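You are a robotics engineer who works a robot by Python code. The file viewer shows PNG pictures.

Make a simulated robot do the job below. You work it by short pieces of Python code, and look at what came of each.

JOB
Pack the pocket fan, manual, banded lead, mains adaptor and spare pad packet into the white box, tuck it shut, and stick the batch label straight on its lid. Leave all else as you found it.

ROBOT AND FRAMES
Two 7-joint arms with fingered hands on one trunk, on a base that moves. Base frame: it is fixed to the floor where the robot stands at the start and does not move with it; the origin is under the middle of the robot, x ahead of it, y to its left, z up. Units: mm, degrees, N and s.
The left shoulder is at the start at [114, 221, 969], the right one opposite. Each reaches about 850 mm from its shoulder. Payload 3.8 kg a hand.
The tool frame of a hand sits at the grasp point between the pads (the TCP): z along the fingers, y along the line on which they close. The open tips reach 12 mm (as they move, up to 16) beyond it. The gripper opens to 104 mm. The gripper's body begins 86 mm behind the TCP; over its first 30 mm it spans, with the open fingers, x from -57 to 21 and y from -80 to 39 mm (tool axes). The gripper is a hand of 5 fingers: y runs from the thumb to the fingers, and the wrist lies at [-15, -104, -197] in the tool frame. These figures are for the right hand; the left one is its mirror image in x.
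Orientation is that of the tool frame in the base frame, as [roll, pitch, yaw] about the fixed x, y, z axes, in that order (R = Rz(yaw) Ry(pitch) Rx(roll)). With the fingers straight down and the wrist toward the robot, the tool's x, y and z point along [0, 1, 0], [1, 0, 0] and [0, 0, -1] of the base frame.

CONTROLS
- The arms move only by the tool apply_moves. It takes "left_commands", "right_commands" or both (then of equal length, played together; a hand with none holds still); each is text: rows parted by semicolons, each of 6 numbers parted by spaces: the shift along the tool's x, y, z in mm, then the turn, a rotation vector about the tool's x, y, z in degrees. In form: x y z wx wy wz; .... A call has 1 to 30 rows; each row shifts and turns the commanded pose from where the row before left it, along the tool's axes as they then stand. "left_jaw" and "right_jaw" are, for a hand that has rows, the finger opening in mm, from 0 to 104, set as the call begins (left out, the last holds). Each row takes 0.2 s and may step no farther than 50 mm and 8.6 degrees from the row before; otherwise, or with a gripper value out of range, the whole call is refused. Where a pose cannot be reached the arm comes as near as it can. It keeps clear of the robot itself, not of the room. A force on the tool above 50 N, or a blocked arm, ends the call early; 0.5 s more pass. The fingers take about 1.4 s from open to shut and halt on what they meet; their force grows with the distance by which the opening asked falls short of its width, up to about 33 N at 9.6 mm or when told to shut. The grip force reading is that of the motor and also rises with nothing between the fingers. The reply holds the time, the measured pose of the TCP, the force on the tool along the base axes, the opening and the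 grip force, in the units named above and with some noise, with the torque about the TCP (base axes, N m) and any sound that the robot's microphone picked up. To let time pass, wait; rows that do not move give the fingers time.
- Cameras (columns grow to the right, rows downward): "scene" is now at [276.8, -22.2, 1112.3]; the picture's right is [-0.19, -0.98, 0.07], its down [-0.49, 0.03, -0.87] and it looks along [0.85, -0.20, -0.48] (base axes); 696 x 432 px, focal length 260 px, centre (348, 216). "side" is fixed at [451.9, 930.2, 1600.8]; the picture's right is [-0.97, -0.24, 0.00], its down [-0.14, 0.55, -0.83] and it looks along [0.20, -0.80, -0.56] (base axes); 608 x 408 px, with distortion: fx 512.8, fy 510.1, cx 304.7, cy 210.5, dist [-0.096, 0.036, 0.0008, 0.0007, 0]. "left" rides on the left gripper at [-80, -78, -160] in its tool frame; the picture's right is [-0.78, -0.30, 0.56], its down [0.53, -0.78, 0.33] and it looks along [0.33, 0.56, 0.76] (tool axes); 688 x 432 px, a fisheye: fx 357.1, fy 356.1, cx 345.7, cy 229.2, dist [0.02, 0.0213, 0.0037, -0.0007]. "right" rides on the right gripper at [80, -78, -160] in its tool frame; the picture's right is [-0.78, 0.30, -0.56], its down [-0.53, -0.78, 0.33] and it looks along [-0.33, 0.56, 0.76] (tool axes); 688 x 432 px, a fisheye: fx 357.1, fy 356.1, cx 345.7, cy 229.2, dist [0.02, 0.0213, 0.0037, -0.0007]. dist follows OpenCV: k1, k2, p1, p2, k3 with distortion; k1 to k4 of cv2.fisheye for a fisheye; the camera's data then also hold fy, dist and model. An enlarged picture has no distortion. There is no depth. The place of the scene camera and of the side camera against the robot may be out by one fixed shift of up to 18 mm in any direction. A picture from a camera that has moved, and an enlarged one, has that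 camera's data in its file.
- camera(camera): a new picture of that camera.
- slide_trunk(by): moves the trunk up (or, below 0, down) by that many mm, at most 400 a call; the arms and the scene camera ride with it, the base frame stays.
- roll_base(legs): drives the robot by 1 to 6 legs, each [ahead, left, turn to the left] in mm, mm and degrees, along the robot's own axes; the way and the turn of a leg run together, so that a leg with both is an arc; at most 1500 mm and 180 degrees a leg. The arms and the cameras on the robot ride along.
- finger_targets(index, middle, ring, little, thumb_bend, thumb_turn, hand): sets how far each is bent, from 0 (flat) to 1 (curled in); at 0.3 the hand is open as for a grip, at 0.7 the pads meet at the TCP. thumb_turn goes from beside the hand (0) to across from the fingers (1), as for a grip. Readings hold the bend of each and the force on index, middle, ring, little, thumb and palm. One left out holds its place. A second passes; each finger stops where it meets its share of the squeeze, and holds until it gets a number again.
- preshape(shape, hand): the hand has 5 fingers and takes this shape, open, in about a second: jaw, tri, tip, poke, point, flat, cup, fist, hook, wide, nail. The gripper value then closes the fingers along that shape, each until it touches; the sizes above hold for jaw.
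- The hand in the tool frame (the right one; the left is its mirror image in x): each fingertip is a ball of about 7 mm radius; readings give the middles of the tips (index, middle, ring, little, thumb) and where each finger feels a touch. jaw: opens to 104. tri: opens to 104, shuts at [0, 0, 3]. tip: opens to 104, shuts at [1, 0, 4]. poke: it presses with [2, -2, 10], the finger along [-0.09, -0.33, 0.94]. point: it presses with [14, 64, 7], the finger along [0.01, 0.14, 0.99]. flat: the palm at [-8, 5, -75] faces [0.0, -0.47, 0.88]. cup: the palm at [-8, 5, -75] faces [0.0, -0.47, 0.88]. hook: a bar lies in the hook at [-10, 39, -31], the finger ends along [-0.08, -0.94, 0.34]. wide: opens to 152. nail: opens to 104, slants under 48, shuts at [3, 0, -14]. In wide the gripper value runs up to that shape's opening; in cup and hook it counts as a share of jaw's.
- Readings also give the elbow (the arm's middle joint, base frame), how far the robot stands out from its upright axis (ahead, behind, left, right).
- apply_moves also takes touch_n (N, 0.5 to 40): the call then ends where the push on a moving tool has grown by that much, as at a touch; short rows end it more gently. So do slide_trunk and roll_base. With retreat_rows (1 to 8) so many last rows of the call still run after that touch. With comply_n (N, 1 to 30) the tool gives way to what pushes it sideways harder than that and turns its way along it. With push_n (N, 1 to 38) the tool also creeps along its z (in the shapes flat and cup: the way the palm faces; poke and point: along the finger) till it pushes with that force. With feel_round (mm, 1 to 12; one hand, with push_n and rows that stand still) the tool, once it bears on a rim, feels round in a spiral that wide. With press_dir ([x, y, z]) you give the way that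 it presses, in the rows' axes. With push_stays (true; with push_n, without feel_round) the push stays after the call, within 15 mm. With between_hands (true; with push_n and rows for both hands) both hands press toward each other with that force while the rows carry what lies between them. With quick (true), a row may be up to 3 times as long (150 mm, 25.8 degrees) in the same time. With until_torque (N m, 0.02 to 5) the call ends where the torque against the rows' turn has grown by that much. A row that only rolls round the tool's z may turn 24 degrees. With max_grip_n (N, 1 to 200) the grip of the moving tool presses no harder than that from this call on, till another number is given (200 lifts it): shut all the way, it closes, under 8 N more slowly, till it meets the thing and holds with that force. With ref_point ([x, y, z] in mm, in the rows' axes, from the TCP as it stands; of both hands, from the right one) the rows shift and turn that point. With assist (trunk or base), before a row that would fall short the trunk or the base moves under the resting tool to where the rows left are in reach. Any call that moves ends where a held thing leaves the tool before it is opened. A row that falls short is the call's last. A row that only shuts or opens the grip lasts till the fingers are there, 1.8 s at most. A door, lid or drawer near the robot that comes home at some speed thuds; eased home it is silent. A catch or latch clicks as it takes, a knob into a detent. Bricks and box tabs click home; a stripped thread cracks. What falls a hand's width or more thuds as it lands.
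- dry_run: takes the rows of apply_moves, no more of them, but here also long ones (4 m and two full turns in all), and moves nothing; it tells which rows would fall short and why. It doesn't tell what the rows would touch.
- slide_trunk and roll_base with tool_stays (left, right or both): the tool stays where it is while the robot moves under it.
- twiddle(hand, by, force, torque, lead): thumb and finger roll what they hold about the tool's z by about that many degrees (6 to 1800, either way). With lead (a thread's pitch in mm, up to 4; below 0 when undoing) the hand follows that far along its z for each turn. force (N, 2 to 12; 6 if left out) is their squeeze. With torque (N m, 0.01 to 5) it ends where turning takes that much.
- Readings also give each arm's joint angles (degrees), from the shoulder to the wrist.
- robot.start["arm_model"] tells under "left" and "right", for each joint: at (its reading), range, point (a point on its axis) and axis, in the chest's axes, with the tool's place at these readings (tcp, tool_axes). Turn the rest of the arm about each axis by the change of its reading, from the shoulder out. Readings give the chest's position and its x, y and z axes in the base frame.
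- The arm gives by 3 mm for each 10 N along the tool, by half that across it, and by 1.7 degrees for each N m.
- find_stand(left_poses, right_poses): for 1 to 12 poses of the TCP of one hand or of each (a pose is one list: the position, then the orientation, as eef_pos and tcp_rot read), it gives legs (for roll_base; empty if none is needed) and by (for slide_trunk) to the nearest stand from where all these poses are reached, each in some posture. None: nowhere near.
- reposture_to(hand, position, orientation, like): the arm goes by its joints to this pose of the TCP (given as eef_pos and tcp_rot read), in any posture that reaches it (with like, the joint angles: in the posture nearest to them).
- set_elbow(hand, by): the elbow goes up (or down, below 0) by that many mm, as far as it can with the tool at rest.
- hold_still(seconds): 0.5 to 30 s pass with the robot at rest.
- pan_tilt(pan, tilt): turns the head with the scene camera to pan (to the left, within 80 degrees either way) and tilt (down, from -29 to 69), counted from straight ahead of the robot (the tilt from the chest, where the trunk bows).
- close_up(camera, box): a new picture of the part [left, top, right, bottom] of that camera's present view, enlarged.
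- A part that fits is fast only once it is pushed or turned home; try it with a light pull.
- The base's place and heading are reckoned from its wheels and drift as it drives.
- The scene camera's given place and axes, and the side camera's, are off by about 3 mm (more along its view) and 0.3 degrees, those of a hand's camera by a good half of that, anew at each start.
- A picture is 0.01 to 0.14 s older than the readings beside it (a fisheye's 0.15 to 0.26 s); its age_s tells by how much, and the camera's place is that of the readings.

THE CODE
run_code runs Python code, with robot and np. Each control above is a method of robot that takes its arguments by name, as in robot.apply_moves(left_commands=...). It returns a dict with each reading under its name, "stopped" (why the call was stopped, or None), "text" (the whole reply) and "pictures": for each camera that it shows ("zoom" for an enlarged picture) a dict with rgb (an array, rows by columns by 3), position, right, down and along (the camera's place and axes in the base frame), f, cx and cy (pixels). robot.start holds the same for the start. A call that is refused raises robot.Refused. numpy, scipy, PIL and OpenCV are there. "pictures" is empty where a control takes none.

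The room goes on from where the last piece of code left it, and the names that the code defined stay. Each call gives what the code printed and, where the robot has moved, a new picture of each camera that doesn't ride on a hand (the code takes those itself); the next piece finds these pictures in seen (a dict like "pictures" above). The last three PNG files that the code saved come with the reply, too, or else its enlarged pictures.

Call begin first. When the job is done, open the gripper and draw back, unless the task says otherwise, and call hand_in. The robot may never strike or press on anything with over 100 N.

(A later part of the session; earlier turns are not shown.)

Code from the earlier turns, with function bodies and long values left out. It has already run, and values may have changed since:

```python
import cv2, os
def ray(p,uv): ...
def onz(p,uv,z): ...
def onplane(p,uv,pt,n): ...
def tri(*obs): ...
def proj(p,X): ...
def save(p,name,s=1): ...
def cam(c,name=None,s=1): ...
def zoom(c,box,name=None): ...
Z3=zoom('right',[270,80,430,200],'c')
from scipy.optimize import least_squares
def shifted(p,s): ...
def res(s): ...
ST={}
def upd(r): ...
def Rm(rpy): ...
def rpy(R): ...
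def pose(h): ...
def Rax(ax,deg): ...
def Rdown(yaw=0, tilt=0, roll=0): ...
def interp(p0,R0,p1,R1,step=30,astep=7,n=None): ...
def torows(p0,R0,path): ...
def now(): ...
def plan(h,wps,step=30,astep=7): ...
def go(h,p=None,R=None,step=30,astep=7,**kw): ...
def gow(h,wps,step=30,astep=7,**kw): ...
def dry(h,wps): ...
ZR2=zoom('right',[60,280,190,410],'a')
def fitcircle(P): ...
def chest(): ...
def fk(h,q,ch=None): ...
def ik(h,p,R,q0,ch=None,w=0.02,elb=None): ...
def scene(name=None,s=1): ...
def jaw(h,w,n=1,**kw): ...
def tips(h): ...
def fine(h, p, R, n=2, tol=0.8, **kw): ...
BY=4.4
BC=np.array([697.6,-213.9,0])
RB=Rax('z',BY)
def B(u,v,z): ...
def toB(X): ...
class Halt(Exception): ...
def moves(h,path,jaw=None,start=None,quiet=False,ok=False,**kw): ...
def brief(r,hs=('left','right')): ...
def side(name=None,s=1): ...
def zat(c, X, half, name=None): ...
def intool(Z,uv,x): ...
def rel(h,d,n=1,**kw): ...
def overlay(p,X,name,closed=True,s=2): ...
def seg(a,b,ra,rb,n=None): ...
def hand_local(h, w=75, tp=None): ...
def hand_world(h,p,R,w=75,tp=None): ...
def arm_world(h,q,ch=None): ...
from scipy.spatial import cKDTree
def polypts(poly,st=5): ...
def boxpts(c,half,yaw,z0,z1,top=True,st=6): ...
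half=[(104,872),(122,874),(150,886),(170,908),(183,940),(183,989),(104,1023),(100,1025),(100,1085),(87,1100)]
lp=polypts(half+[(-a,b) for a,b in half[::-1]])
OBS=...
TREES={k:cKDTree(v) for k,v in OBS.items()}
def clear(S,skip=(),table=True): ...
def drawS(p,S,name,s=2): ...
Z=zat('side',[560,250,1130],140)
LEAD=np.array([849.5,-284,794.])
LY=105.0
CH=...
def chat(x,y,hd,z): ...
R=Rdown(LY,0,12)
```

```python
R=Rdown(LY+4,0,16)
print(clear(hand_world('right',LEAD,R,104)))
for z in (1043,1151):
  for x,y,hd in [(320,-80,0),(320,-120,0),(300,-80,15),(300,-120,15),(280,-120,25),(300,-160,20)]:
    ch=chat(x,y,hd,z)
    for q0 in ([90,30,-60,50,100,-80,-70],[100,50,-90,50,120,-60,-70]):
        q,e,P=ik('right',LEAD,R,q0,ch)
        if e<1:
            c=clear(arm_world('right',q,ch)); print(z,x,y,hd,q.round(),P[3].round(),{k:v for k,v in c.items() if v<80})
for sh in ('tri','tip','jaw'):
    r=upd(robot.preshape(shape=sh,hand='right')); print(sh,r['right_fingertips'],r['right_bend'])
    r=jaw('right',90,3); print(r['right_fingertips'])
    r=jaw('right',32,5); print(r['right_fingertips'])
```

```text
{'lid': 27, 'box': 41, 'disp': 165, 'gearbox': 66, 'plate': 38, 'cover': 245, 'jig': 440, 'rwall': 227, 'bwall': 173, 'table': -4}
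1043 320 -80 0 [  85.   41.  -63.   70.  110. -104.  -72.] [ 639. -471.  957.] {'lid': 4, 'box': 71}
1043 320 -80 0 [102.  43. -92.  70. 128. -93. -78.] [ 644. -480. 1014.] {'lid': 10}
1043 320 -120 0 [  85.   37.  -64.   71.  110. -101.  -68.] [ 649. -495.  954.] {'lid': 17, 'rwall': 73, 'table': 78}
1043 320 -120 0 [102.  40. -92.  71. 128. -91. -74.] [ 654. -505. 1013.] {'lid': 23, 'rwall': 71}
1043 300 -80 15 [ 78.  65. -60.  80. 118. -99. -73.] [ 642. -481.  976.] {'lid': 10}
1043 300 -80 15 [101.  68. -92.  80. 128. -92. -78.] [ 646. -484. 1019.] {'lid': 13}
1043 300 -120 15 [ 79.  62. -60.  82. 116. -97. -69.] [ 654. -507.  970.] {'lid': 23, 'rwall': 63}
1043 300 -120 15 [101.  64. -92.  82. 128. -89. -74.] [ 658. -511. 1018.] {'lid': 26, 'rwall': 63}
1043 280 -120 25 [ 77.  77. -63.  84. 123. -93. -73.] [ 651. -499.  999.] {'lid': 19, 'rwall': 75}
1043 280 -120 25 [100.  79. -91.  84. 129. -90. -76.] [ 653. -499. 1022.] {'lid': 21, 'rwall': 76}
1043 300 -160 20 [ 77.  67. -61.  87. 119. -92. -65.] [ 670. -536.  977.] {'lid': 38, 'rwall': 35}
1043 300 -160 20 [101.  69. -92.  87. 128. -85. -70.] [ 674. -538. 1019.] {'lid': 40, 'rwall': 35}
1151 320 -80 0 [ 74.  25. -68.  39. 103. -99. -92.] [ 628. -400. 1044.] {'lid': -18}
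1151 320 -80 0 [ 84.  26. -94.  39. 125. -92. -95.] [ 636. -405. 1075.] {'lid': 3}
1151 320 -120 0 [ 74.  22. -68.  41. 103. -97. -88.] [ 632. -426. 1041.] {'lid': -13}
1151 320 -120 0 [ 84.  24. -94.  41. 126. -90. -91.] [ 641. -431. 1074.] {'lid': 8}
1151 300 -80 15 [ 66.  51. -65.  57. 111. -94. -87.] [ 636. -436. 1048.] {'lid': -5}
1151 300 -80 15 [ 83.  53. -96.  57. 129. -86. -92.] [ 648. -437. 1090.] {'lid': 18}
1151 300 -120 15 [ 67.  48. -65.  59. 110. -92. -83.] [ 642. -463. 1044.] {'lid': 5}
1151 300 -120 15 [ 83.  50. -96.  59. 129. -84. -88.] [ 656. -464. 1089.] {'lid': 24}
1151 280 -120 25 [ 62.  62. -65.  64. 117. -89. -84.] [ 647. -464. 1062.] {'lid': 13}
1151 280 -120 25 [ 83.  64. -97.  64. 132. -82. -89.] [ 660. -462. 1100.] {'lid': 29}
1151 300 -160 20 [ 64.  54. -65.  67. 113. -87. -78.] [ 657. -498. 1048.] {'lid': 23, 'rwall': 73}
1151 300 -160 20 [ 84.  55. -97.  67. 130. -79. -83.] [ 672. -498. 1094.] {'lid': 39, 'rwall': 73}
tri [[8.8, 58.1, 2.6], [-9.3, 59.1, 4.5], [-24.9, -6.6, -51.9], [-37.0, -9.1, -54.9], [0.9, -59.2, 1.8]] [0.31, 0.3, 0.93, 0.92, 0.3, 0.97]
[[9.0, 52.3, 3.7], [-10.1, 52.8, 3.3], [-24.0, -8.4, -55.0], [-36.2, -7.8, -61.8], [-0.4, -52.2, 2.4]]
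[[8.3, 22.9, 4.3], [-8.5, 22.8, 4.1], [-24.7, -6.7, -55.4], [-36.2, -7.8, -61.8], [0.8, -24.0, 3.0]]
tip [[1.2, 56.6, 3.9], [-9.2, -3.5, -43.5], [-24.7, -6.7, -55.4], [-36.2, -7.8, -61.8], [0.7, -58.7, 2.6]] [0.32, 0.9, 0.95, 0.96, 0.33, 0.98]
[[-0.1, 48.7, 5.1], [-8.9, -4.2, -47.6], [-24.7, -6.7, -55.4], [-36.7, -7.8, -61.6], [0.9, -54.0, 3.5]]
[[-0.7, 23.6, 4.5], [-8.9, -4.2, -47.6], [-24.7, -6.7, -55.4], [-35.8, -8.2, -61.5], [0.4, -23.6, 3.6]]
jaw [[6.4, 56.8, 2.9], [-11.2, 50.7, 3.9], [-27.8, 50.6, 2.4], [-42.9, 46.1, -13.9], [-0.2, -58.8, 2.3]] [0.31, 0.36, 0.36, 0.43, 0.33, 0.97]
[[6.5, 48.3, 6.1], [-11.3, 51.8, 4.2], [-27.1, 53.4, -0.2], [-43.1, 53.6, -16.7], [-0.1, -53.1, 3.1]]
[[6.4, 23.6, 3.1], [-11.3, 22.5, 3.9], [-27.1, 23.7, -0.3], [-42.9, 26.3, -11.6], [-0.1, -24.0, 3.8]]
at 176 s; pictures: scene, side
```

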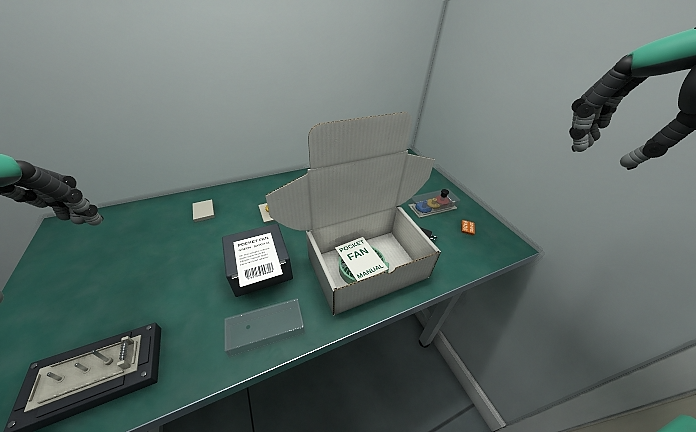

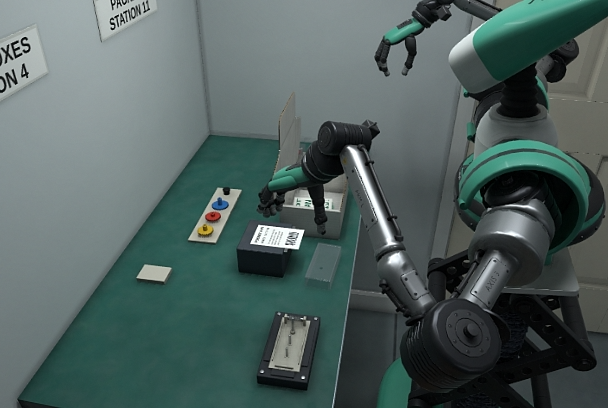

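```python
TRI=lambda w:[[8.5,w/2+7,4],[-9,w/2+7,4],[-24.7,-6.7,-55.4],[-36.2,-7.8,-61.8],[0,-w/2-7,3]]
def sim(h,start,wps,q0,ch=None,tp=None,w=75,n=4,skip=(),thr=60):
    p0,R0=start; q=np.array(q0,float)
    for p1,R1 in wps:
        p1=np.array(p1,float); worst={}; emax=0
        for p,R in interp(np.array(p0,float),R0,p1,R1,n=n):
            q,e,P=ik(h,p,R,q,ch); emax=max(emax,e)
            for pre,S in (('h.',hand_world(h,p,R,w,tp)),('a.',arm_world(h,q,ch))):
                for k,v in clear(S,skip).items(): worst[pre+k]=min(worst.get(pre+k,999),v)
        print(p1.round(),'err %.1f'%emax,'q',q.round(),'elb',P[3].round(),{k:v for k,v in worst.items() if v<thr})
        p0,R0=p1,R1
    return q
ch=chat(300,-130,17,1151)
RL=Rdown(LY+3,0,15)
q,e,P=ik('right',LEAD,RL,[83,52,-90,62,129,-82,-86],ch)
back=[(LEAD+[0,0,1],RL),(LEAD+[15,-5,60],RL),([920,-370,900],Rdown(80,0,8)),([950,-400,1000],Rdown(45,0,0)),([930,-400,1080],Rdown(20,10,0)),([830,-400,1130],Rdown(20,15,0)),([700,-330,1130],Rdown(30,15,0))]
qb=sim('right',(LEAD,RL),back,q,ch,tp=TRI(104))
```

```text
[ 850. -284.  795.] err 0.0 q [ 81.  54. -92.  64. 127. -81. -85.] elb [ 656. -482. 1088.] {'h.lid': 23, 'h.box': 39, 'h.plate': 40, 'h.table': -2, 'a.lid': 28}
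[ 864. -289.  854.] err 0.0 q [ 87.  55. -91.  64. 127. -88. -82.] elb [ 658. -484. 1108.] {'h.lid': 26, 'h.box': 43, 'h.plate': 46, 'h.table': 13, 'a.lid': 37}
[ 920. -370.  900.] err 0.0 q [ 90.  68. -88.  65. 127. -77. -69.] elb [ 620. -534. 1128.] {'h.lid': 51, 'h.gearbox': 46, 'a.rwall': 45}
[ 950. -400. 1000.] err 0.0 q [102.  80. -86.  84. 106. -64. -27.] elb [ 573. -573. 1153.] {'a.rwall': 9}
[ 930. -400. 1080.] err 0.0 q [107.  90. -81. 104.  85. -62.  12.] elb [ 524. -598. 1155.] {'a.rwall': -13}
[ 830. -400. 1130.] err 0.0 q [113. 106. -75. 124.  89. -67.  17.] elb [ 445. -618. 1138.] {'a.rwall': -27}
[ 700. -330. 1130.] err 16.5 q [106. 118. -57. 141. 110. -69.  15.] elb [ 383. -618. 1146.] {'h.lid': 38, 'a.rwall': -26}
at 176 s; pictures: none, as the robot has not moved
```

```python
r=upd(robot.preshape(shape='jaw',hand='right')); r=jaw('right',84,4,max_grip_n=15); TP=np.array(r['right_fingertips']); print(TP)
Re=Rdown(BY,0)
def attip(X,R,t): return np.array(X,float)-R@np.array(t,float)
def earR(a,rad=58,off=9,z=972):
    az=np.radians(-90-a); return B(77+rad*np.cos(az)-off*np.sin(az)*1, -104+rad*np.sin(az)+off*np.cos(az), z)
print([toB(earR(a)) for a in (0,45,90,130)])
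wp=[(attip(B(20,-162,1045),Re,TP[0]),Re),(attip(B(96,-162,1040),Re,TP[0]),Re),(attip(B(96,-162,972),Re,TP[0]),Re)]
sim('right',pose('right'),wp+[(attip(earR(a),Re,TP[0]),Re) for a in (45,90,130)],ST['right_joint angles'],tp=TP);
dry('right',wp)
```

```text
[[  5.5  49.6   4.6]
 [-11.5  48.7   3.4]
 [-27.5  49.3  -0.2]
 [-41.8  50.3 -16. ]
 [ -0.1 -50.2   3.4]]
[array([  86., -162.,  972.]), array([  42.35, -151.38,  972.  ]), array([  19., -113.,  972.]), array([ 26.78, -73.61, 972.  ])]
[ 681. -383. 1050.] err 0.0 q [ 68.  96. -44. 118.  87. -68.  22.] elb [ 276. -513. 1172.] {}
[ 757. -377. 1045.] err 0.0 q [ 72.  77. -45. 104.  77. -75.  19.] elb [ 361. -500. 1128.] {'h.lid': 32}
[ 757. -377.  977.] err 0.0 q [ 64.  80. -49. 106.  74. -64.  21.] elb [ 345. -505. 1124.] {'h.lid': 4}
[ 702. -371.  977.] err 0.0 q [ 62.  93. -50. 118.  78. -58.  26.] elb [ 293. -514. 1158.] {'h.lid': -8}
[ 676. -334.  977.] err 0.0 q [ 62.  95. -50. 127.  75. -59.  34.] elb [ 283. -514. 1165.] {'h.lid': 29}
[ 681. -295.  977.] err 0.0 q [ 63.  88. -49. 129.  69. -66.  41.] elb [ 314. -512. 1144.] {'h.lid': 37}
every row is in reach
right fingertips at the last pose, as now bent (base frame): [[805.0, -367.0, 972.0], [806.0, -384.0, 972.0], [808.0, -400.0, 976.0], [809.0, -415.0, 992.0], [706.0, -381.0, 973.0]]
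at 179 s; pictures: scene, side
```

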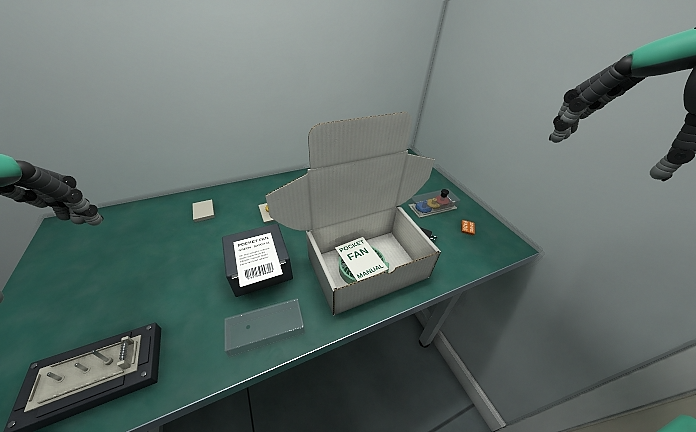

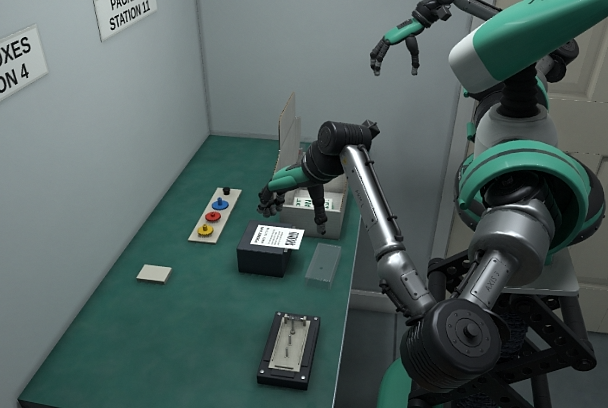

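```python
gow('right',wp[:2])
go('right',wp[2][0]+RB[:,0]*3,Re,step=10,touch_n=3)
r=now(); print(r['right_mean force'],toB(tips('right')[0]))
zat('side',B(40,-60,950),75,'a')
moves('right',[(attip(earR(a),Re,TP[0]),Re) for a in np.arange(0,26,4)])
r=now(); print(r['right_mean force'],r['right_finger forces'],toB(tips('right')[0]))
zat('side',B(40,-60,950),75,'b'); cam('right','r');
```

```text
right pos [757.0, -377.6, 1044.1] rot [179.9, 0.1, 94.5] F [-0.1, 0.9, -0.1] w 83.5 ff [0.0, 0.1, 0.0, 0.1, 0.1, 0.0] elb [366.7, -494.3, 1121.5] q [65.9, 75.4, -37.8, 103.7, 75.0, -77.0, 18.7]
right pos [759.3, -376.3, 977.2] rot [179.9, 0.1, 94.5] F [-0.3, -0.1, 0.8] w 83.5 ff [0.0, 0.0, 0.1, 0.1, 0.0, 0.0] elb [348.1, -500.0, 1115.9] q [57.3, 78.4, -40.6, 105.8, 72.5, -66.0, 20.7]
[-0.41, -0.28, -0.1] [  98.66 -161.08  972.78]
right pos [721.1, -378.1, 976.2] rot [-179.6, -0.1, 94.1] F [-0.1, -1.2, -0.3] w 82.1 ff [0.7, 0.0, 0.1, 0.0, 0.1, 0.0] elb [312.3, -511.4, 1145.2] q [53.7, 88.2, -40.6, 113.5, 76.8, -61.1, 24.1]
[0.88, -0.4, 0.12] [0.9, 0.0, 0.0, 0.1, 0.1, 0.0] [  60.75 -160.46  971.66]
at 187 s; pictures: scene, side, a.png, b.png, r.png
```

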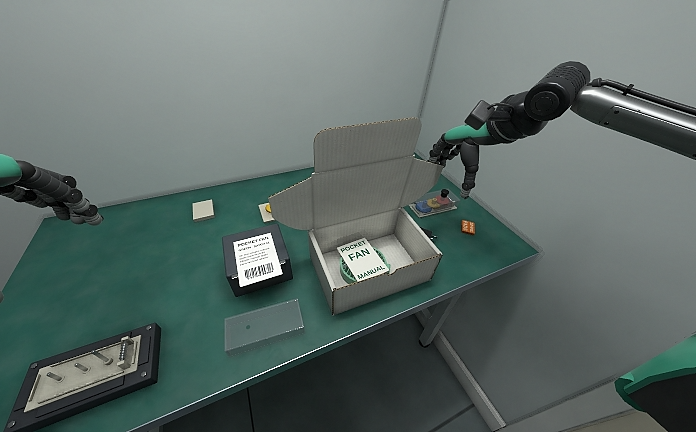

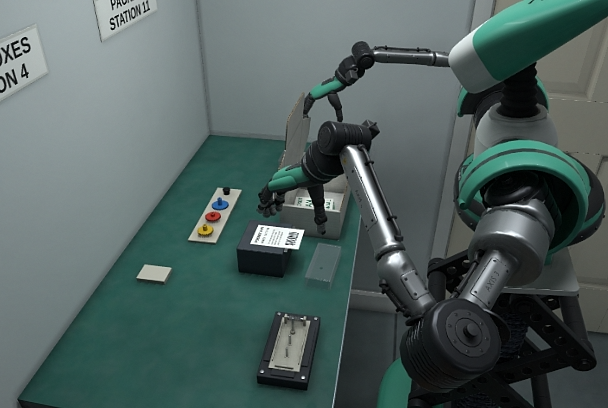

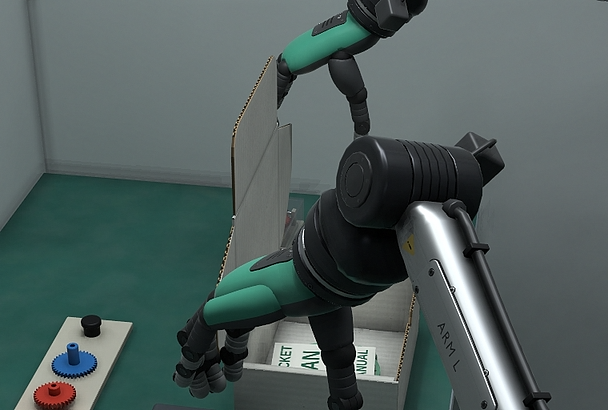

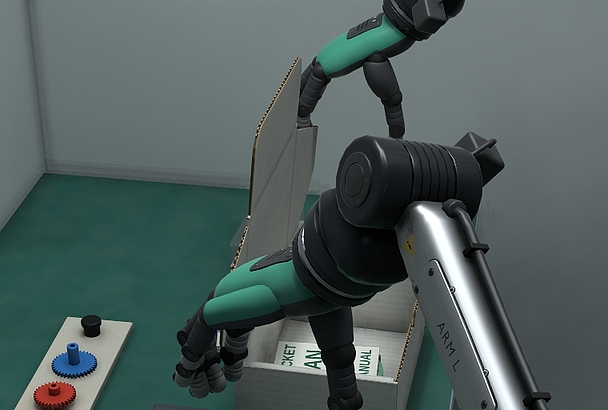

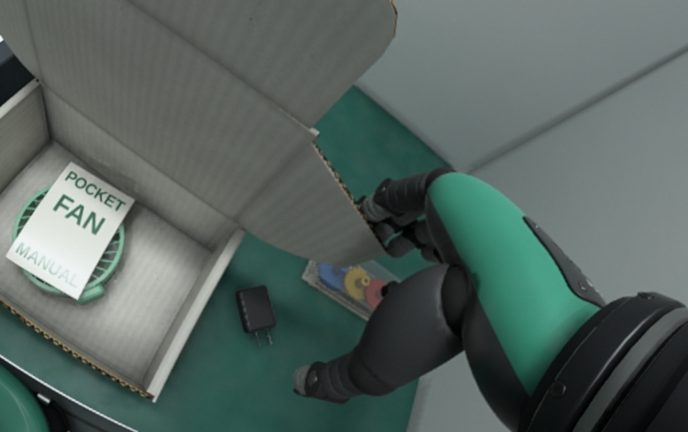

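```python
Zt=zat('scene',B(0,0,930),115,'a')
go('right',wp[2][0]+RB[:,0]*3,Re,step=10)
gow('right',[wp[1],(np.array([640,-380,1100]),Rdown(15,0))])
gow('left',[([620,130,1080],Rdown(-35,0))])
Zs=zat('scene',B(0,0,930),115,'b'); PR=cam('right'); PL=cam('left'); Zd=zat('side',B(40,-60,950),85,'c')
```

```text
right pos [760.1, -377.7, 976.1] rot [179.9, 0.1, 94.5] F [-0.5, 0.2, -0.2] w 83.7 ff [0.1, 0.0, 0.0, 0.0, 0.1, 0.0] elb [350.5, -502.7, 1114.0] q [59.8, 78.8, -43.3, 105.4, 73.1, -65.4, 20.6]
right pos [639.0, -380.8, 1100.5] rot [179.8, -0.2, 105.0] F [0.1, -0.4, 0.2] w 83.7 ff [0.0, 0.0, 0.0, 0.1, 0.1, 0.1] elb [241.6, -510.1, 1194.3] q [67.0, 104.3, -36.5, 118.9, 104.6, -69.4, 6.2]
left pos [619.9, 129.7, 1078.3] rot [-179.7, -0.1, 55.0] F [-0.4, -0.3, 0.5] w 88.3 ff [0.0, 0.0, 0.0, 0.0, 0.0, 0.0] elb [438.7, 459.0, 1098.5] q [75.1, 57.6, -38.1, 133.6, 81.7, -91.4, 32.7]
at 192 s; pictures: scene, side, a.png, b.png, c.png
```

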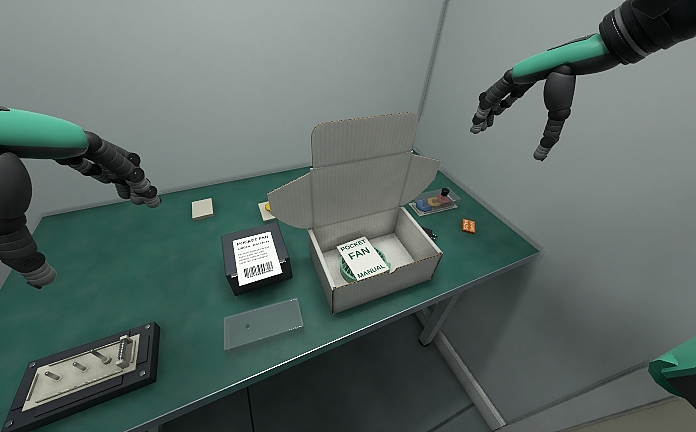

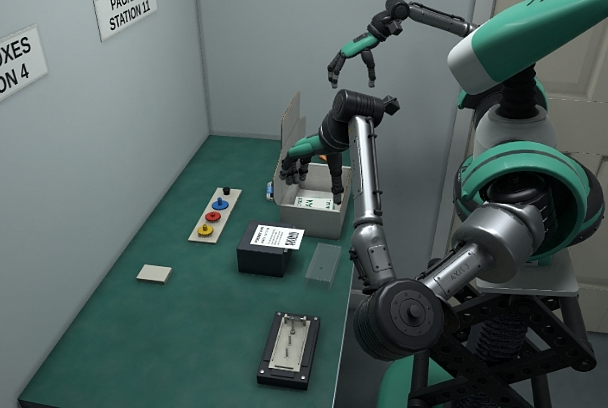

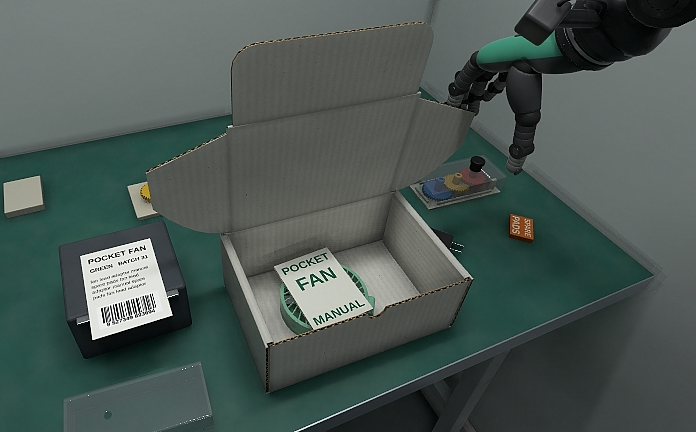

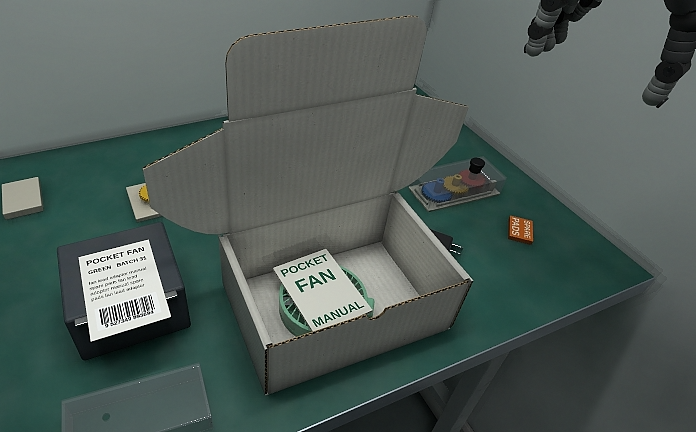

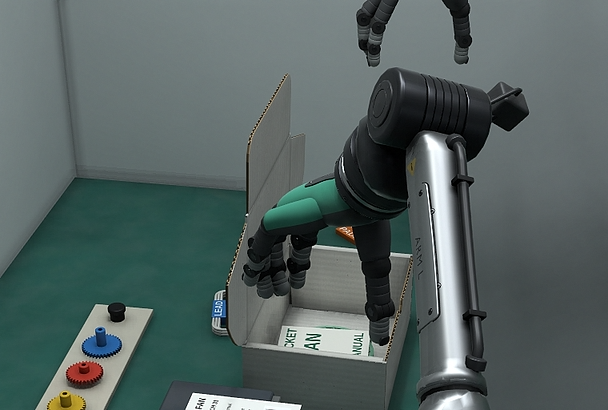

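```python
Zr=zat('right',B(20,0,930),150,'a'); Zl=zat('left',B(20,0,930),130,'b')
BOXL=np.array([[-76.5,115.5,872],[-76.5,-115.5,872],[76.5,-115.5,872],[76.5,115.5,872]])
def fitbox(obs,L=BOXL):
    # obs: list of (picture, index, uv)
    def f(x):
        R=Rax('z',x[2]); out=[]
        for p,i,uv in obs:
            X=R@L[i]+[x[0],x[1],0]; o,d=ray(p,uv); out+=list((np.eye(3)-np.outer(d,d))@(X-o))
        return out
    s=least_squares(f,[BC[0],BC[1],BY]); return s.x,np.abs(s.fun).max()
print([onz(Zs,uv,872) for uv in [(266,346),(473,281),(398,193),(220,236)]])
print(fitbox([(Zs,i,uv) for i,uv in enumerate([(266,346),(473,281),(398,193),(220,236)])]))
```

```text
[array([ 616.03, -101.78,  872.  ]), array([ 623.22, -333.07,  872.  ]), array([ 774.35, -325.28,  872.  ]), array([765.42, -94.06, 872.  ])]
(array([ 694.94, -213.59,    2.22]), np.float64(1.4594898372717717))
at 192 s; pictures: a.png, b.png
```

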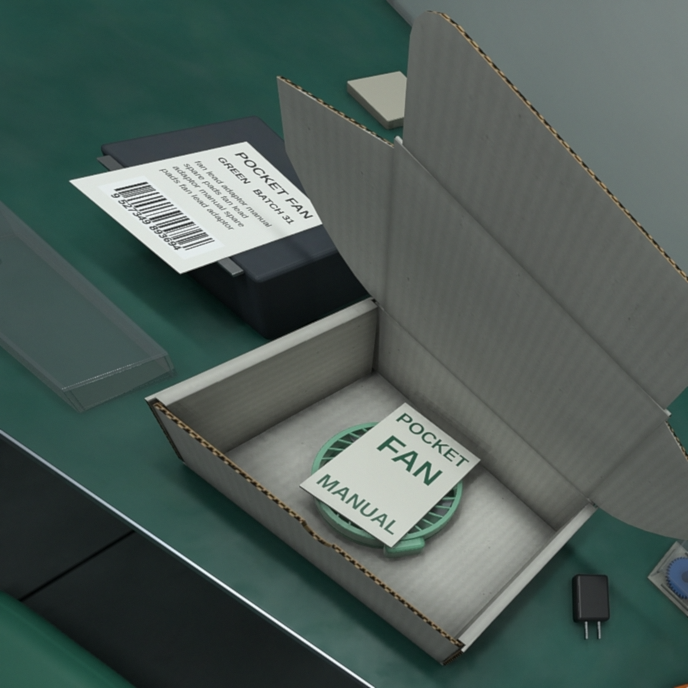

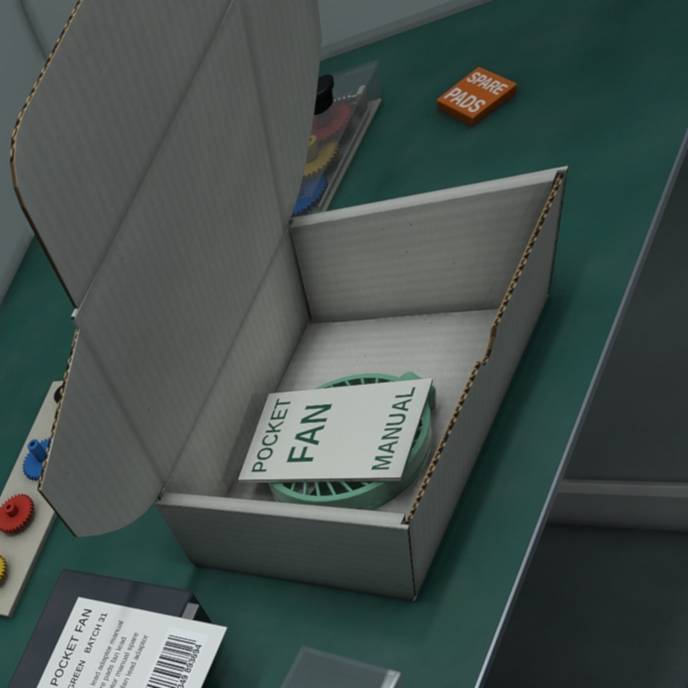

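```python
obs=[(Zs,i,uv) for i,uv in enumerate([(266,346),(473,281),(398,193),(220,236)])]+[(Zr,0,(147,399)),(Zr,1,(464,650)),(Zr,2,(598,507)),(Zr,3,(369,298)),(Zl,0,(408,528)),(Zl,1,(568,167)),(Zl,2,(293,218)),(Zl,3,(160,503))]
x,e=fitbox(obs); print(x,e)
def setbox(x):
    global BC,BY,RB
    BC=np.array([x[0],x[1],0.]); BY=float(x[2]); RB=Rax('z',BY)
setbox(x)
for k,o in {'lidL':[(Zs,(224,121)),(Zr,(397,138)),(Zl,(72,316))],'lidR':[(Zs,(415,89)),(Zr,(670,413))],'earL':[(Zs,(143,169)),(Zr,(278,76)),(Zl,(39,488))]}.items():
    X,e=tri(*o); print(k,toB(X),e)
print('earR',toB(onz(Zs,(467,106),988)))
print('manual',[toB(tri((Zr,a),(Zl,b))[0]) for a,b in [((405,403),(238,479)),((481,460),(270,393)),((391,547),(434,379)),((300,486),(403,479))]])
print('adap',tri((Zr,(591,597)),(ZR2,(388,562)),(Z3,(222,338))))
print('pads',[tri((Zl,a),(Zs,b)) for a,b in [((478,67),(532,217)),((517,83),(534,241)),((472,116),(509,236)),((437,100),(510,215))]])
```

```text
[ 693.75 -214.69    2.61] 3.059350087951341
lidL [  73.53  104.07 1021.09] [2.0, 1.1, 1.2]
lidR [  77.58 -103.76 1018.24] [0.2, 0.2]
earL [ 73.68 182.54 986.13] [1.8, 0.7, 1.3]
earR [  71.75 -177.48  988.  ]
manual [array([ 57.22,  57.56, 815.55]), array([ 64.06, -16.87, 815.77]), array([-40.09, -25.91, 814.78]), array([-47.07,  47.75, 813.01])]
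adap (array([ 750.84, -386.77,  792.29]), [1.8, 0.8, 1.2])
pads [(array([ 738.54, -538.98,  799.81]), [3.4, 3.4]), (array([ 705.48, -519.26,  792.52]), [0.9, 0.9]), (array([ 722.51, -488.61,  796.68]), [0.3, 0.3]), (array([ 757.79, -518.07,  794.97]), [1.2, 1.2])]
at 192 s; pictures: none, as the robot has not moved
```

```python
TC=np.array([697.6,-213.9,0]); TR=Rax('z',4.4)
def setobs():
    OBS['lid']=np.array([B(76,a,b) for a,b in lp])
    OBS['box']=np.vstack([boxpts(BC,(76.5,115.5),BY,783,872,False,4),boxpts(BC,(73.5,106),BY,783,872,False,4)])
    for k in('lid','box'): TREES[k]=cKDTree(OBS[k])
setobs()
def clear(S,skip=(),table=True):
    out={}
    for k,t in TREES.items():
        if k in skip: continue
        out[k]=float((t.query(S[:,:3])[0]-S[:,3]).min())
    b=(S[:,:3]-TC)@TR
    out['rwall']=float((b[:,1]-S[:,3]+428).min()); out['bwall']=float((446-b[:,0]-S[:,3]).min())
    if table:
        m=b[:,0]+S[:,3]>-122
        out['table']=float((S[m,2]-S[m,3]-783).min()) if m.any() else 999
    return {k:round(v) for k,v in out.items()}
def chk(h,thr=80):
    a=clear(hand_world(h,*pose(h),tp=ST[h+'_fingertips'])); b=clear(arm_world(h,ST[h+'_joint angles']))
    print(h,'hand',{k:v for k,v in a.items() if v<thr},'arm',{k:v for k,v in b.items() if v<thr})
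CH[1370]=(-25,np.eye(3))
RL=Rdown(LY+2,0,14)
q=[83,52,-90,62,129,-82,-86]
for z,ptz in ((1151,795),(1151,920),(1302,1070),(1370,1140)):
    ch=chat(300,-130,17,z); p=LEAD+[0 if ptz<800 else 20,0,ptz-794]
    q=sim('right',(p,RL),[(p,RL)],q,ch,tp=TRI(104),n=1)
QH=q
r=upd(robot.slide_trunk(by=215)); brief(r); print(r['chest position'],r['robot x, y, heading'],r['trunk travel left (down, up)'])
```

```text
[ 850. -284.  795.] err 0.0 q [ 81.  55. -92.  66. 127. -80. -84.] elb [ 652. -487. 1089.] {'h.lid': 28, 'h.box': 45, 'h.plate': 41, 'h.table': -2, 'a.lid': 33}
[ 870. -284.  920.] err 0.0 q [ 93.  57. -89.  67. 127. -92. -75.] elb [ 656. -491. 1130.] {}
[ 870. -284. 1070.] err 0.0 q [ 87.  48. -91.  53. 128. -94. -80.] elb [ 646. -461. 1285.] {}
[ 870. -284. 1140.] err 0.0 q [ 86.  47. -91.  52. 129. -94. -81.] elb [ 645. -459. 1355.] {}
left pos [619.8, 129.8, 1292.3] rot [-179.7, 0.0, 55.0] F [-0.5, -0.3, 0.2] w 88.3 ff [0.1, 0.0, 0.0, 0.0, 0.1, 0.0] elb [417.6, 439.5, 1301.6] q [62.1, 50.9, -35.9, 126.5, 74.9, -93.3, 26.8]
right pos [639.0, -379.4, 1313.9] rot [179.7, 0.0, 105.0] F [0.2, -0.3, -1.0] w 83.7 ff [0.0, 0.0, 0.0, 0.0, 0.0, 0.0] elb [246.4, -516.0, 1392.3] q [49.9, 93.8, -27.1, 112.7, 96.8, -72.9, 7.5]
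[193.3, 1.3, 1370.5] [227.0, 1.7, 0.4] [-441.0, 16.0]
at 195 s; pictures: scene, side
```

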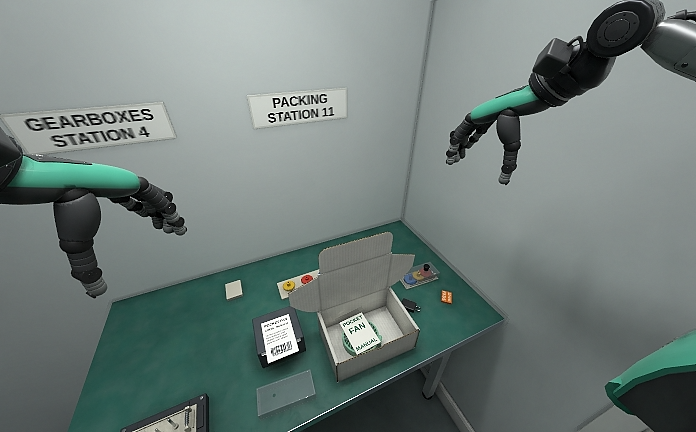

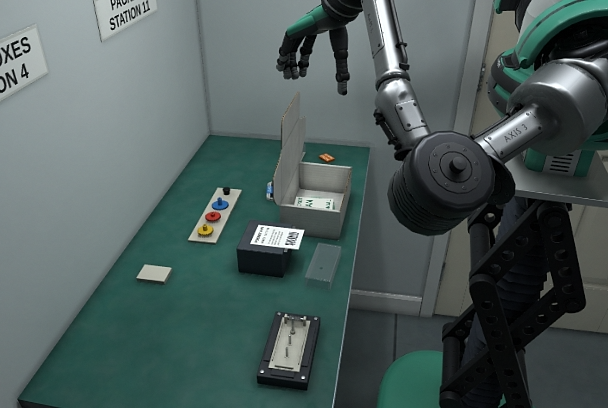

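```python
r=upd(robot.preshape(shape='tri',hand='right'))
bx,by_,bh=ST['robot x, y, heading']
dR=Rax('z',bh-17); pt=dR@(np.array([868,-290,1160.])-[300,-130,0])+[bx,by_,0]; Rt=dR@RL
wp=[([700,-330,1230],Rdown(45,0,0)),(pt,Rt)]
sim('right',pose('right'),wp,ST['right_joint angles'],tp=TRI(104))
gow('right',wp); chk('right')
```

```text
[ 700. -330. 1230.] err 0.0 q [ 50.  71. -33.  98.  96. -76. -25.] elb [ 335. -490. 1319.] {}
[ 726. -314. 1160.] err 0.0 q [  69.   40.  -45.   49.   97. -110.  -75.] elb [ 464. -389. 1304.] {'h.lid': 59}
right pos [726.7, -311.6, 1160.0] rot [179.7, -14.4, -179.3] F [-0.6, 0.5, -0.9] w 103.7 ff [0.1, 0.0, 0.0, 0.0, 0.1, 0.0] elb [461.4, -390.9, 1300.5] q [67.9, 39.3, -43.3, 48.9, 95.6, -110.9, -75.0]
right hand {'lid': 59} arm {}
at 199 s; pictures: scene, side
```

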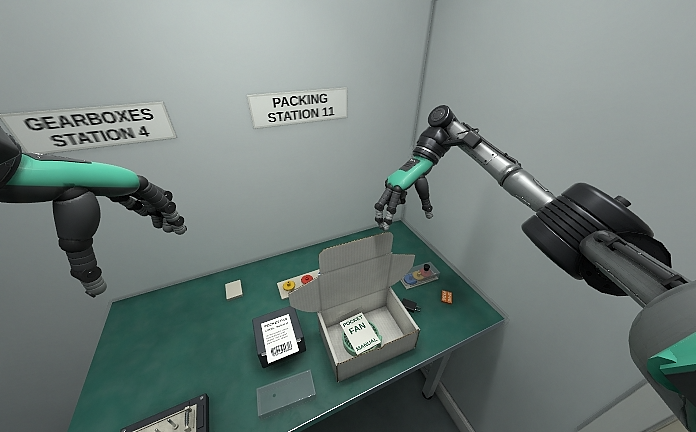

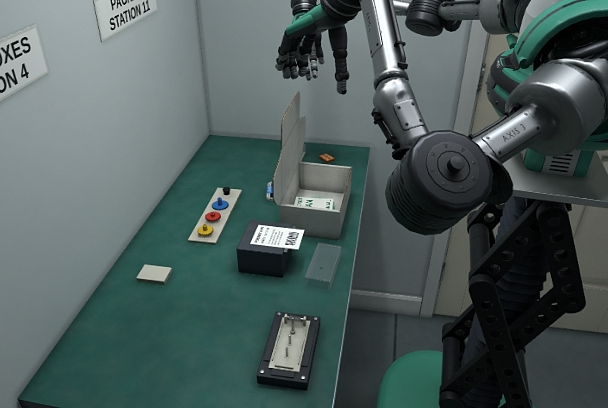

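```python
r=upd(robot.set_elbow(hand='right',by=65)); brief(r,'right')
def drive(x,y,hd,**kw):
    bx,by_,bh=ST['robot x, y, heading']
    d=Rax('z',-bh)@np.array([x-bx,y-by_,0])
    legs=[]
    if np.hypot(d[0],d[1])>3: legs.append([round(float(d[0]),1),round(float(d[1]),1),0])
    if abs(hd-bh)>0.5: legs.append([0,0,round(float(hd-bh),1)])
    r=upd(robot.roll_base(legs=legs,**kw)); brief(r); print(r['robot x, y, heading'])
    if r['stopped']: raise Halt(r['stopped'])
drive(300,-130,17); chk('right'); chk('left')
upd(robot.pan_tilt(pan=-28,tilt=45))
PR=cam('right','r')
```

```text
right pos [724.4, -312.7, 1160.8] rot [180.0, -14.4, -179.4] F [0.0, -0.4, 0.1] w 103.7 ff [0.1, 0.0, 0.0, 0.1, 0.0, 0.0] elb [460.8, -406.6, 1363.4] q [86.9, 45.7, -88.9, 49.2, 127.2, -97.6, -80.2]
left pos [641.6, 102.0, 1294.0] rot [-179.7, -0.1, 71.5] F [0.3, 0.2, -0.4] w 88.3 ff [0.1, 0.0, 0.1, 0.0, 0.0, 0.0] elb [359.8, 339.6, 1298.1] q [61.4, 50.9, -35.8, 126.7, 74.6, -93.1, 26.7]
right pos [866.7, -292.9, 1159.8] rot [179.9, -14.4, -163.0] F [0.1, -0.3, 0.1] w 103.7 ff [0.0, 0.0, 0.0, 0.0, 0.0, 0.1] elb [640.5, -456.5, 1364.5] q [86.8, 45.7, -88.8, 49.2, 127.1, -97.6, -80.2]
[293.9, -133.9, 16.8]
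right hand {} arm {}
left hand {} arm {}
at 204 s; pictures: scene, side, r.png
```

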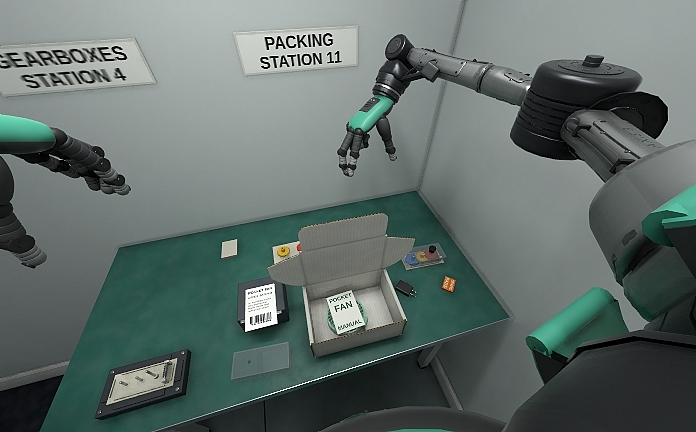

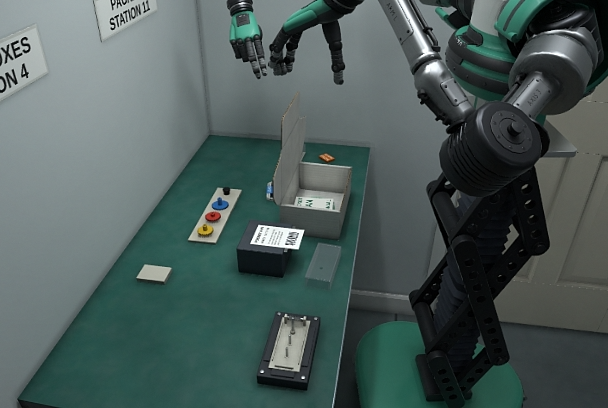

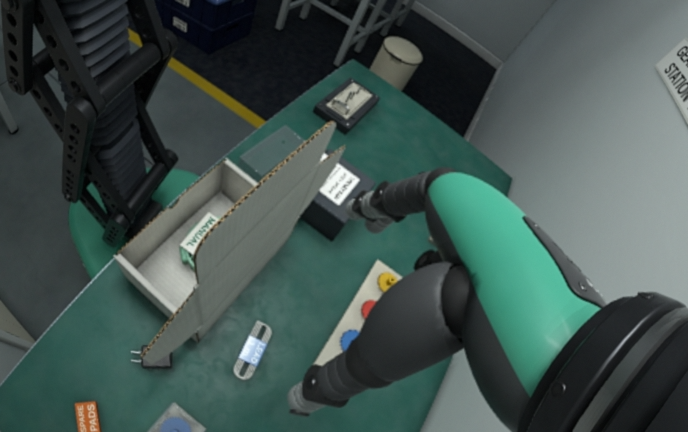

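```python
def boxtop(): return np.array([B(*l) for l in BOXL])
Zs=zat('scene',B(0,0,900),75); overlay(Zs,np.vstack([boxtop(),B(76,104,1020),B(76,-104,1020),B(76,-182,987)]),'a')
PRh=cam('right'); ZRh=zat('right',LEAD,50)
r=upd(robot.slide_trunk(by=-120,touch_n=4)); brief(r,'right'); chk('right'); chk('left')
if not r['stopped']:
    r=upd(robot.slide_trunk(by=-100,touch_n=4)); brief(r,'right'); chk('right'); chk('left')
PR=cam('right','r'); ZRa=zat('right',LEAD,85,'b')
```

```text
right pos [866.9, -292.3, 1040.2] rot [180.0, -14.4, -163.1] F [0.2, -0.2, -0.4] w 103.7 ff [0.1, 0.1, 0.0, 0.0, 0.0, 0.0] elb [640.1, -445.4, 1167.0] q [65.6, 41.2, -37.6, 56.0, 94.1, -111.9, -71.7]
right hand {'lid': 64} arm {}
left hand {} arm {}
right pos [867.4, -291.6, 941.1] rot [180.0, -14.4, -163.1] F [-0.6, -1.0, 0.8] w 103.7 ff [0.0, 0.0, 0.0, 0.0, 0.1, 0.0] elb [655.3, -454.6, 1036.7] q [62.3, 42.6, -27.0, 66.6, 91.8, -114.9, -66.9]
right hand {'lid': 64} arm {'lid': 46}
left hand {} arm {}
at 219 s; pictures: scene, side, a.png, r.png, b.png
```

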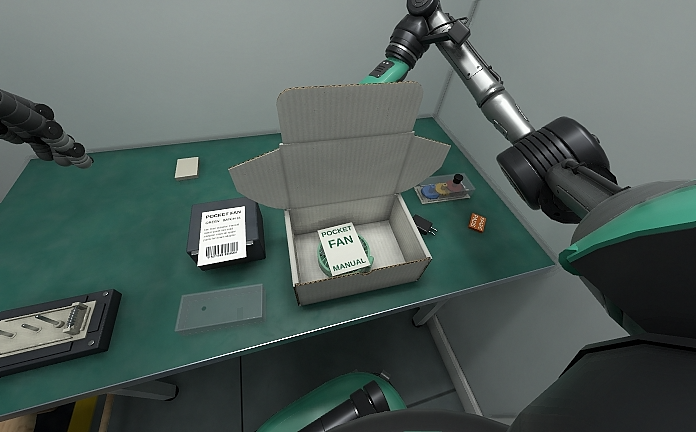

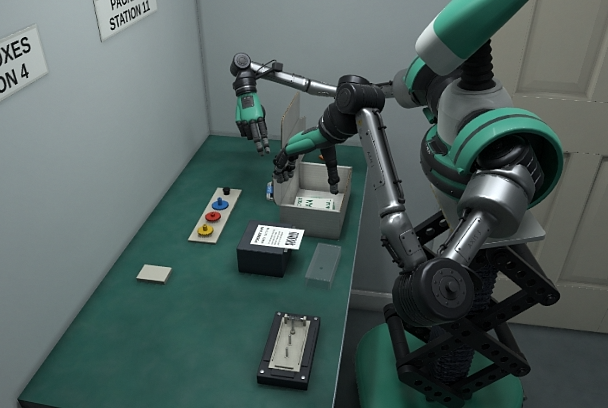

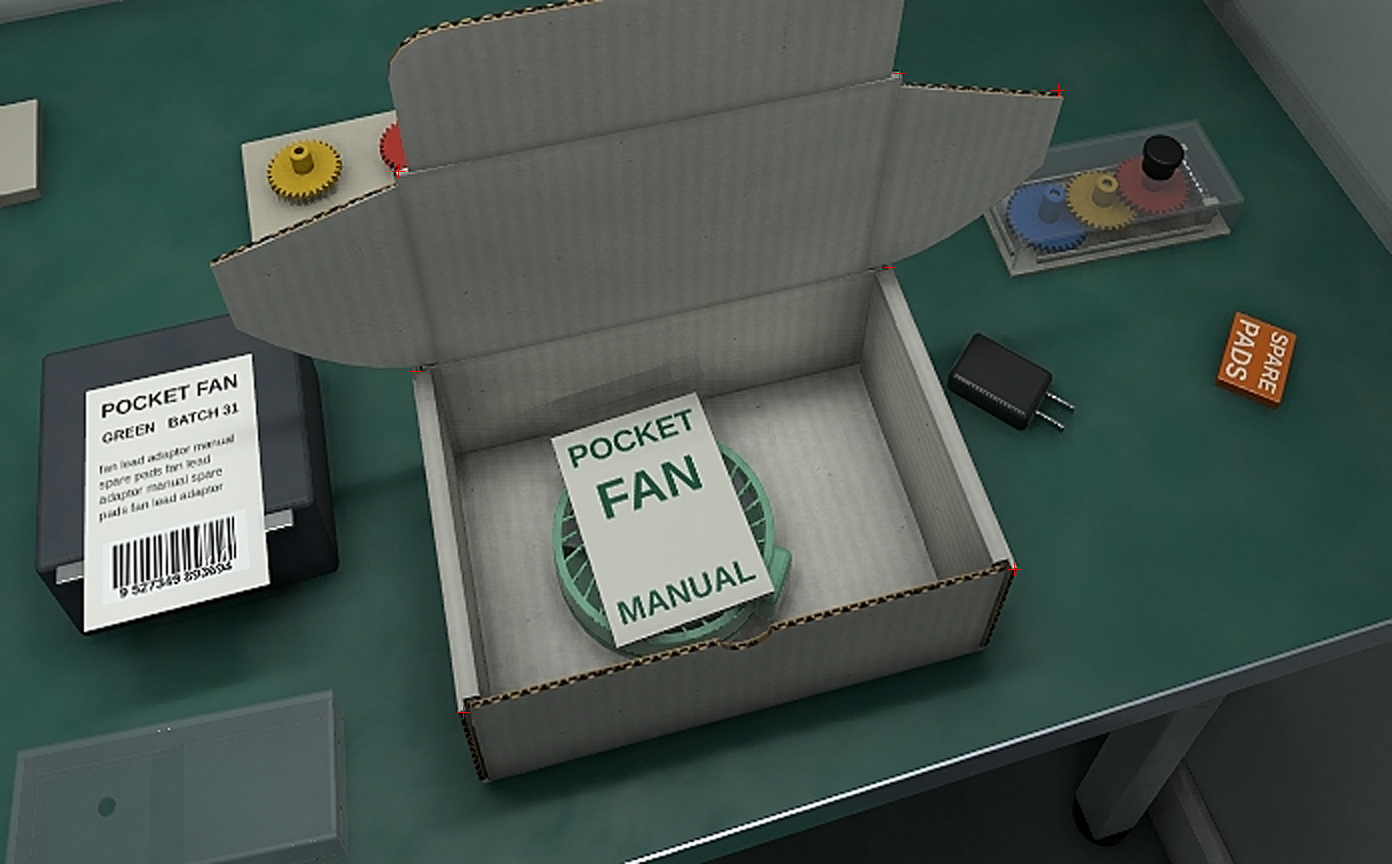

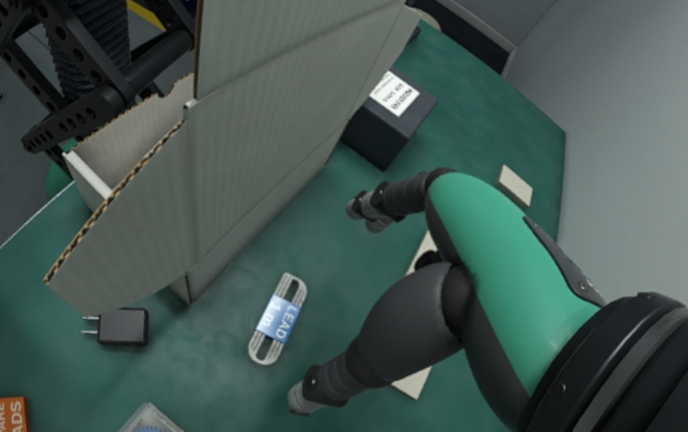

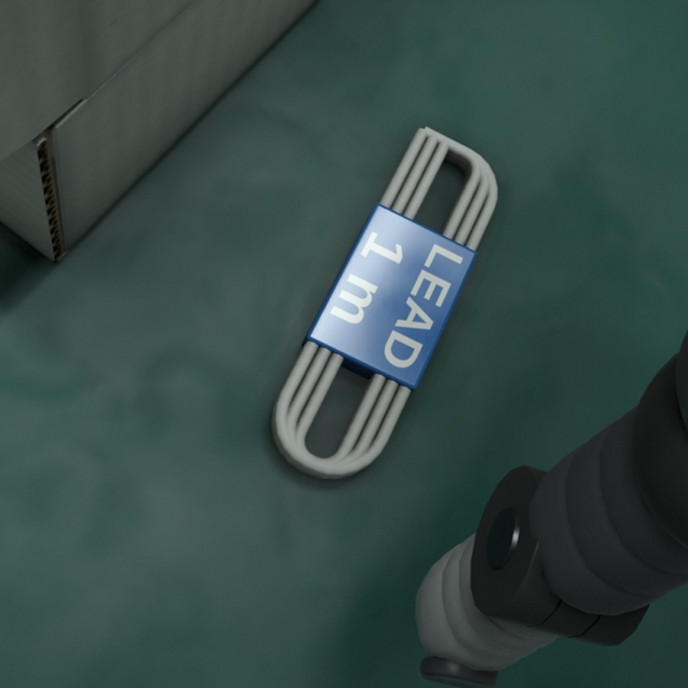

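```python
r=upd(robot.set_elbow(hand='right',by=95)); brief(r,'right'); chk('right')
C=[]
for a,b in [((350,157),(476,252)),((443,188),(414,389)),((405,255),(306,337)),((306,224),(378,205))]:
    X,e=tri((ZR2,a),(ZRa,b)); print(X,e); C.append(X)
for z in (795,797,800):
    P=np.array([onz(ZRa,uv,z) for uv in [(476,252),(414,389),(306,337),(378,205)]]); print(z,P.mean(0),[round(np.linalg.norm(P[i]-P[i-1]),1) for i in range(4)],np.degrees(np.arctan2(*(P[0]+P[3]-P[1]-P[2])[[1,0]])))
print([onz(ZRa,uv,794) for uv in [(420,128),(455,143),(490,170),(322,478),(275,415),(380,450)]])
go('right',[858,-287,870],RL,step=10,touch_n=4); chk('right')
PR=cam('right'); ZRb=zat('right',LEAD,100,'b'); zat('side',LEAD,28,'a');
```

```text
right pos [867.3, -291.4, 941.3] rot [180.0, -14.4, -163.0] F [-0.3, -0.3, -0.2] w 103.7 ff [0.0, 0.1, 0.0, 0.1, 0.0, 0.1] elb [651.2, -498.2, 1126.3] q [91.6, 56.5, -82.0, 67.1, 124.7, -95.8, -73.0]
right hand {'lid': 64} arm {'rwall': 78}
[ 858.57 -262.52  811.82] [0.4, 0.4]
[ 868.   -298.79  814.48] [0.2, 0.2]
[ 840.42 -307.22  819.14] [0.8, 0.8]
[ 831.27 -269.87  810.95] [1.1, 1.1]
795 [ 849.9 -278.7  795. ] [np.float64(29.1), np.float64(38.9), np.float64(30.0), np.float64(38.4)] 104.08276507680195
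797 [ 849.92 -279.31  797.  ] [np.float64(28.9), np.float64(38.6), np.float64(29.8), np.float64(38.2)] 104.08276507680188
800 [ 849.96 -280.23  800.  ] [np.float64(28.7), np.float64(38.3), np.float64(29.5), np.float64(37.8)] 104.08276507680185
[array([ 825.26, -239.04,  794.  ]), array([ 835.32, -235.68,  794.  ]), array([ 847.68, -235.03,  794.  ]), array([ 865.22, -322.92,  794.  ]), array([ 846.89, -319.21,  794.  ]), array([ 871.95, -309.65,  794.  ])]
right pos [858.7, -286.4, 869.1] rot [-179.8, -13.9, -163.1] F [0.5, 0.6, 0.5] w 103.7 ff [0.0, 0.0, 0.0, 0.1, 0.0, 0.0] elb [646.4, -500.0, 1105.4] q [85.8, 56.8, -85.3, 68.9, 124.4, -87.6, -77.1]
right hand {'lid': 49, 'box': 55, 'gearbox': 70, 'table': 72} arm {'lid': 73, 'rwall': 79}
at 224 s; pictures: scene, side, b.png, a.png
```

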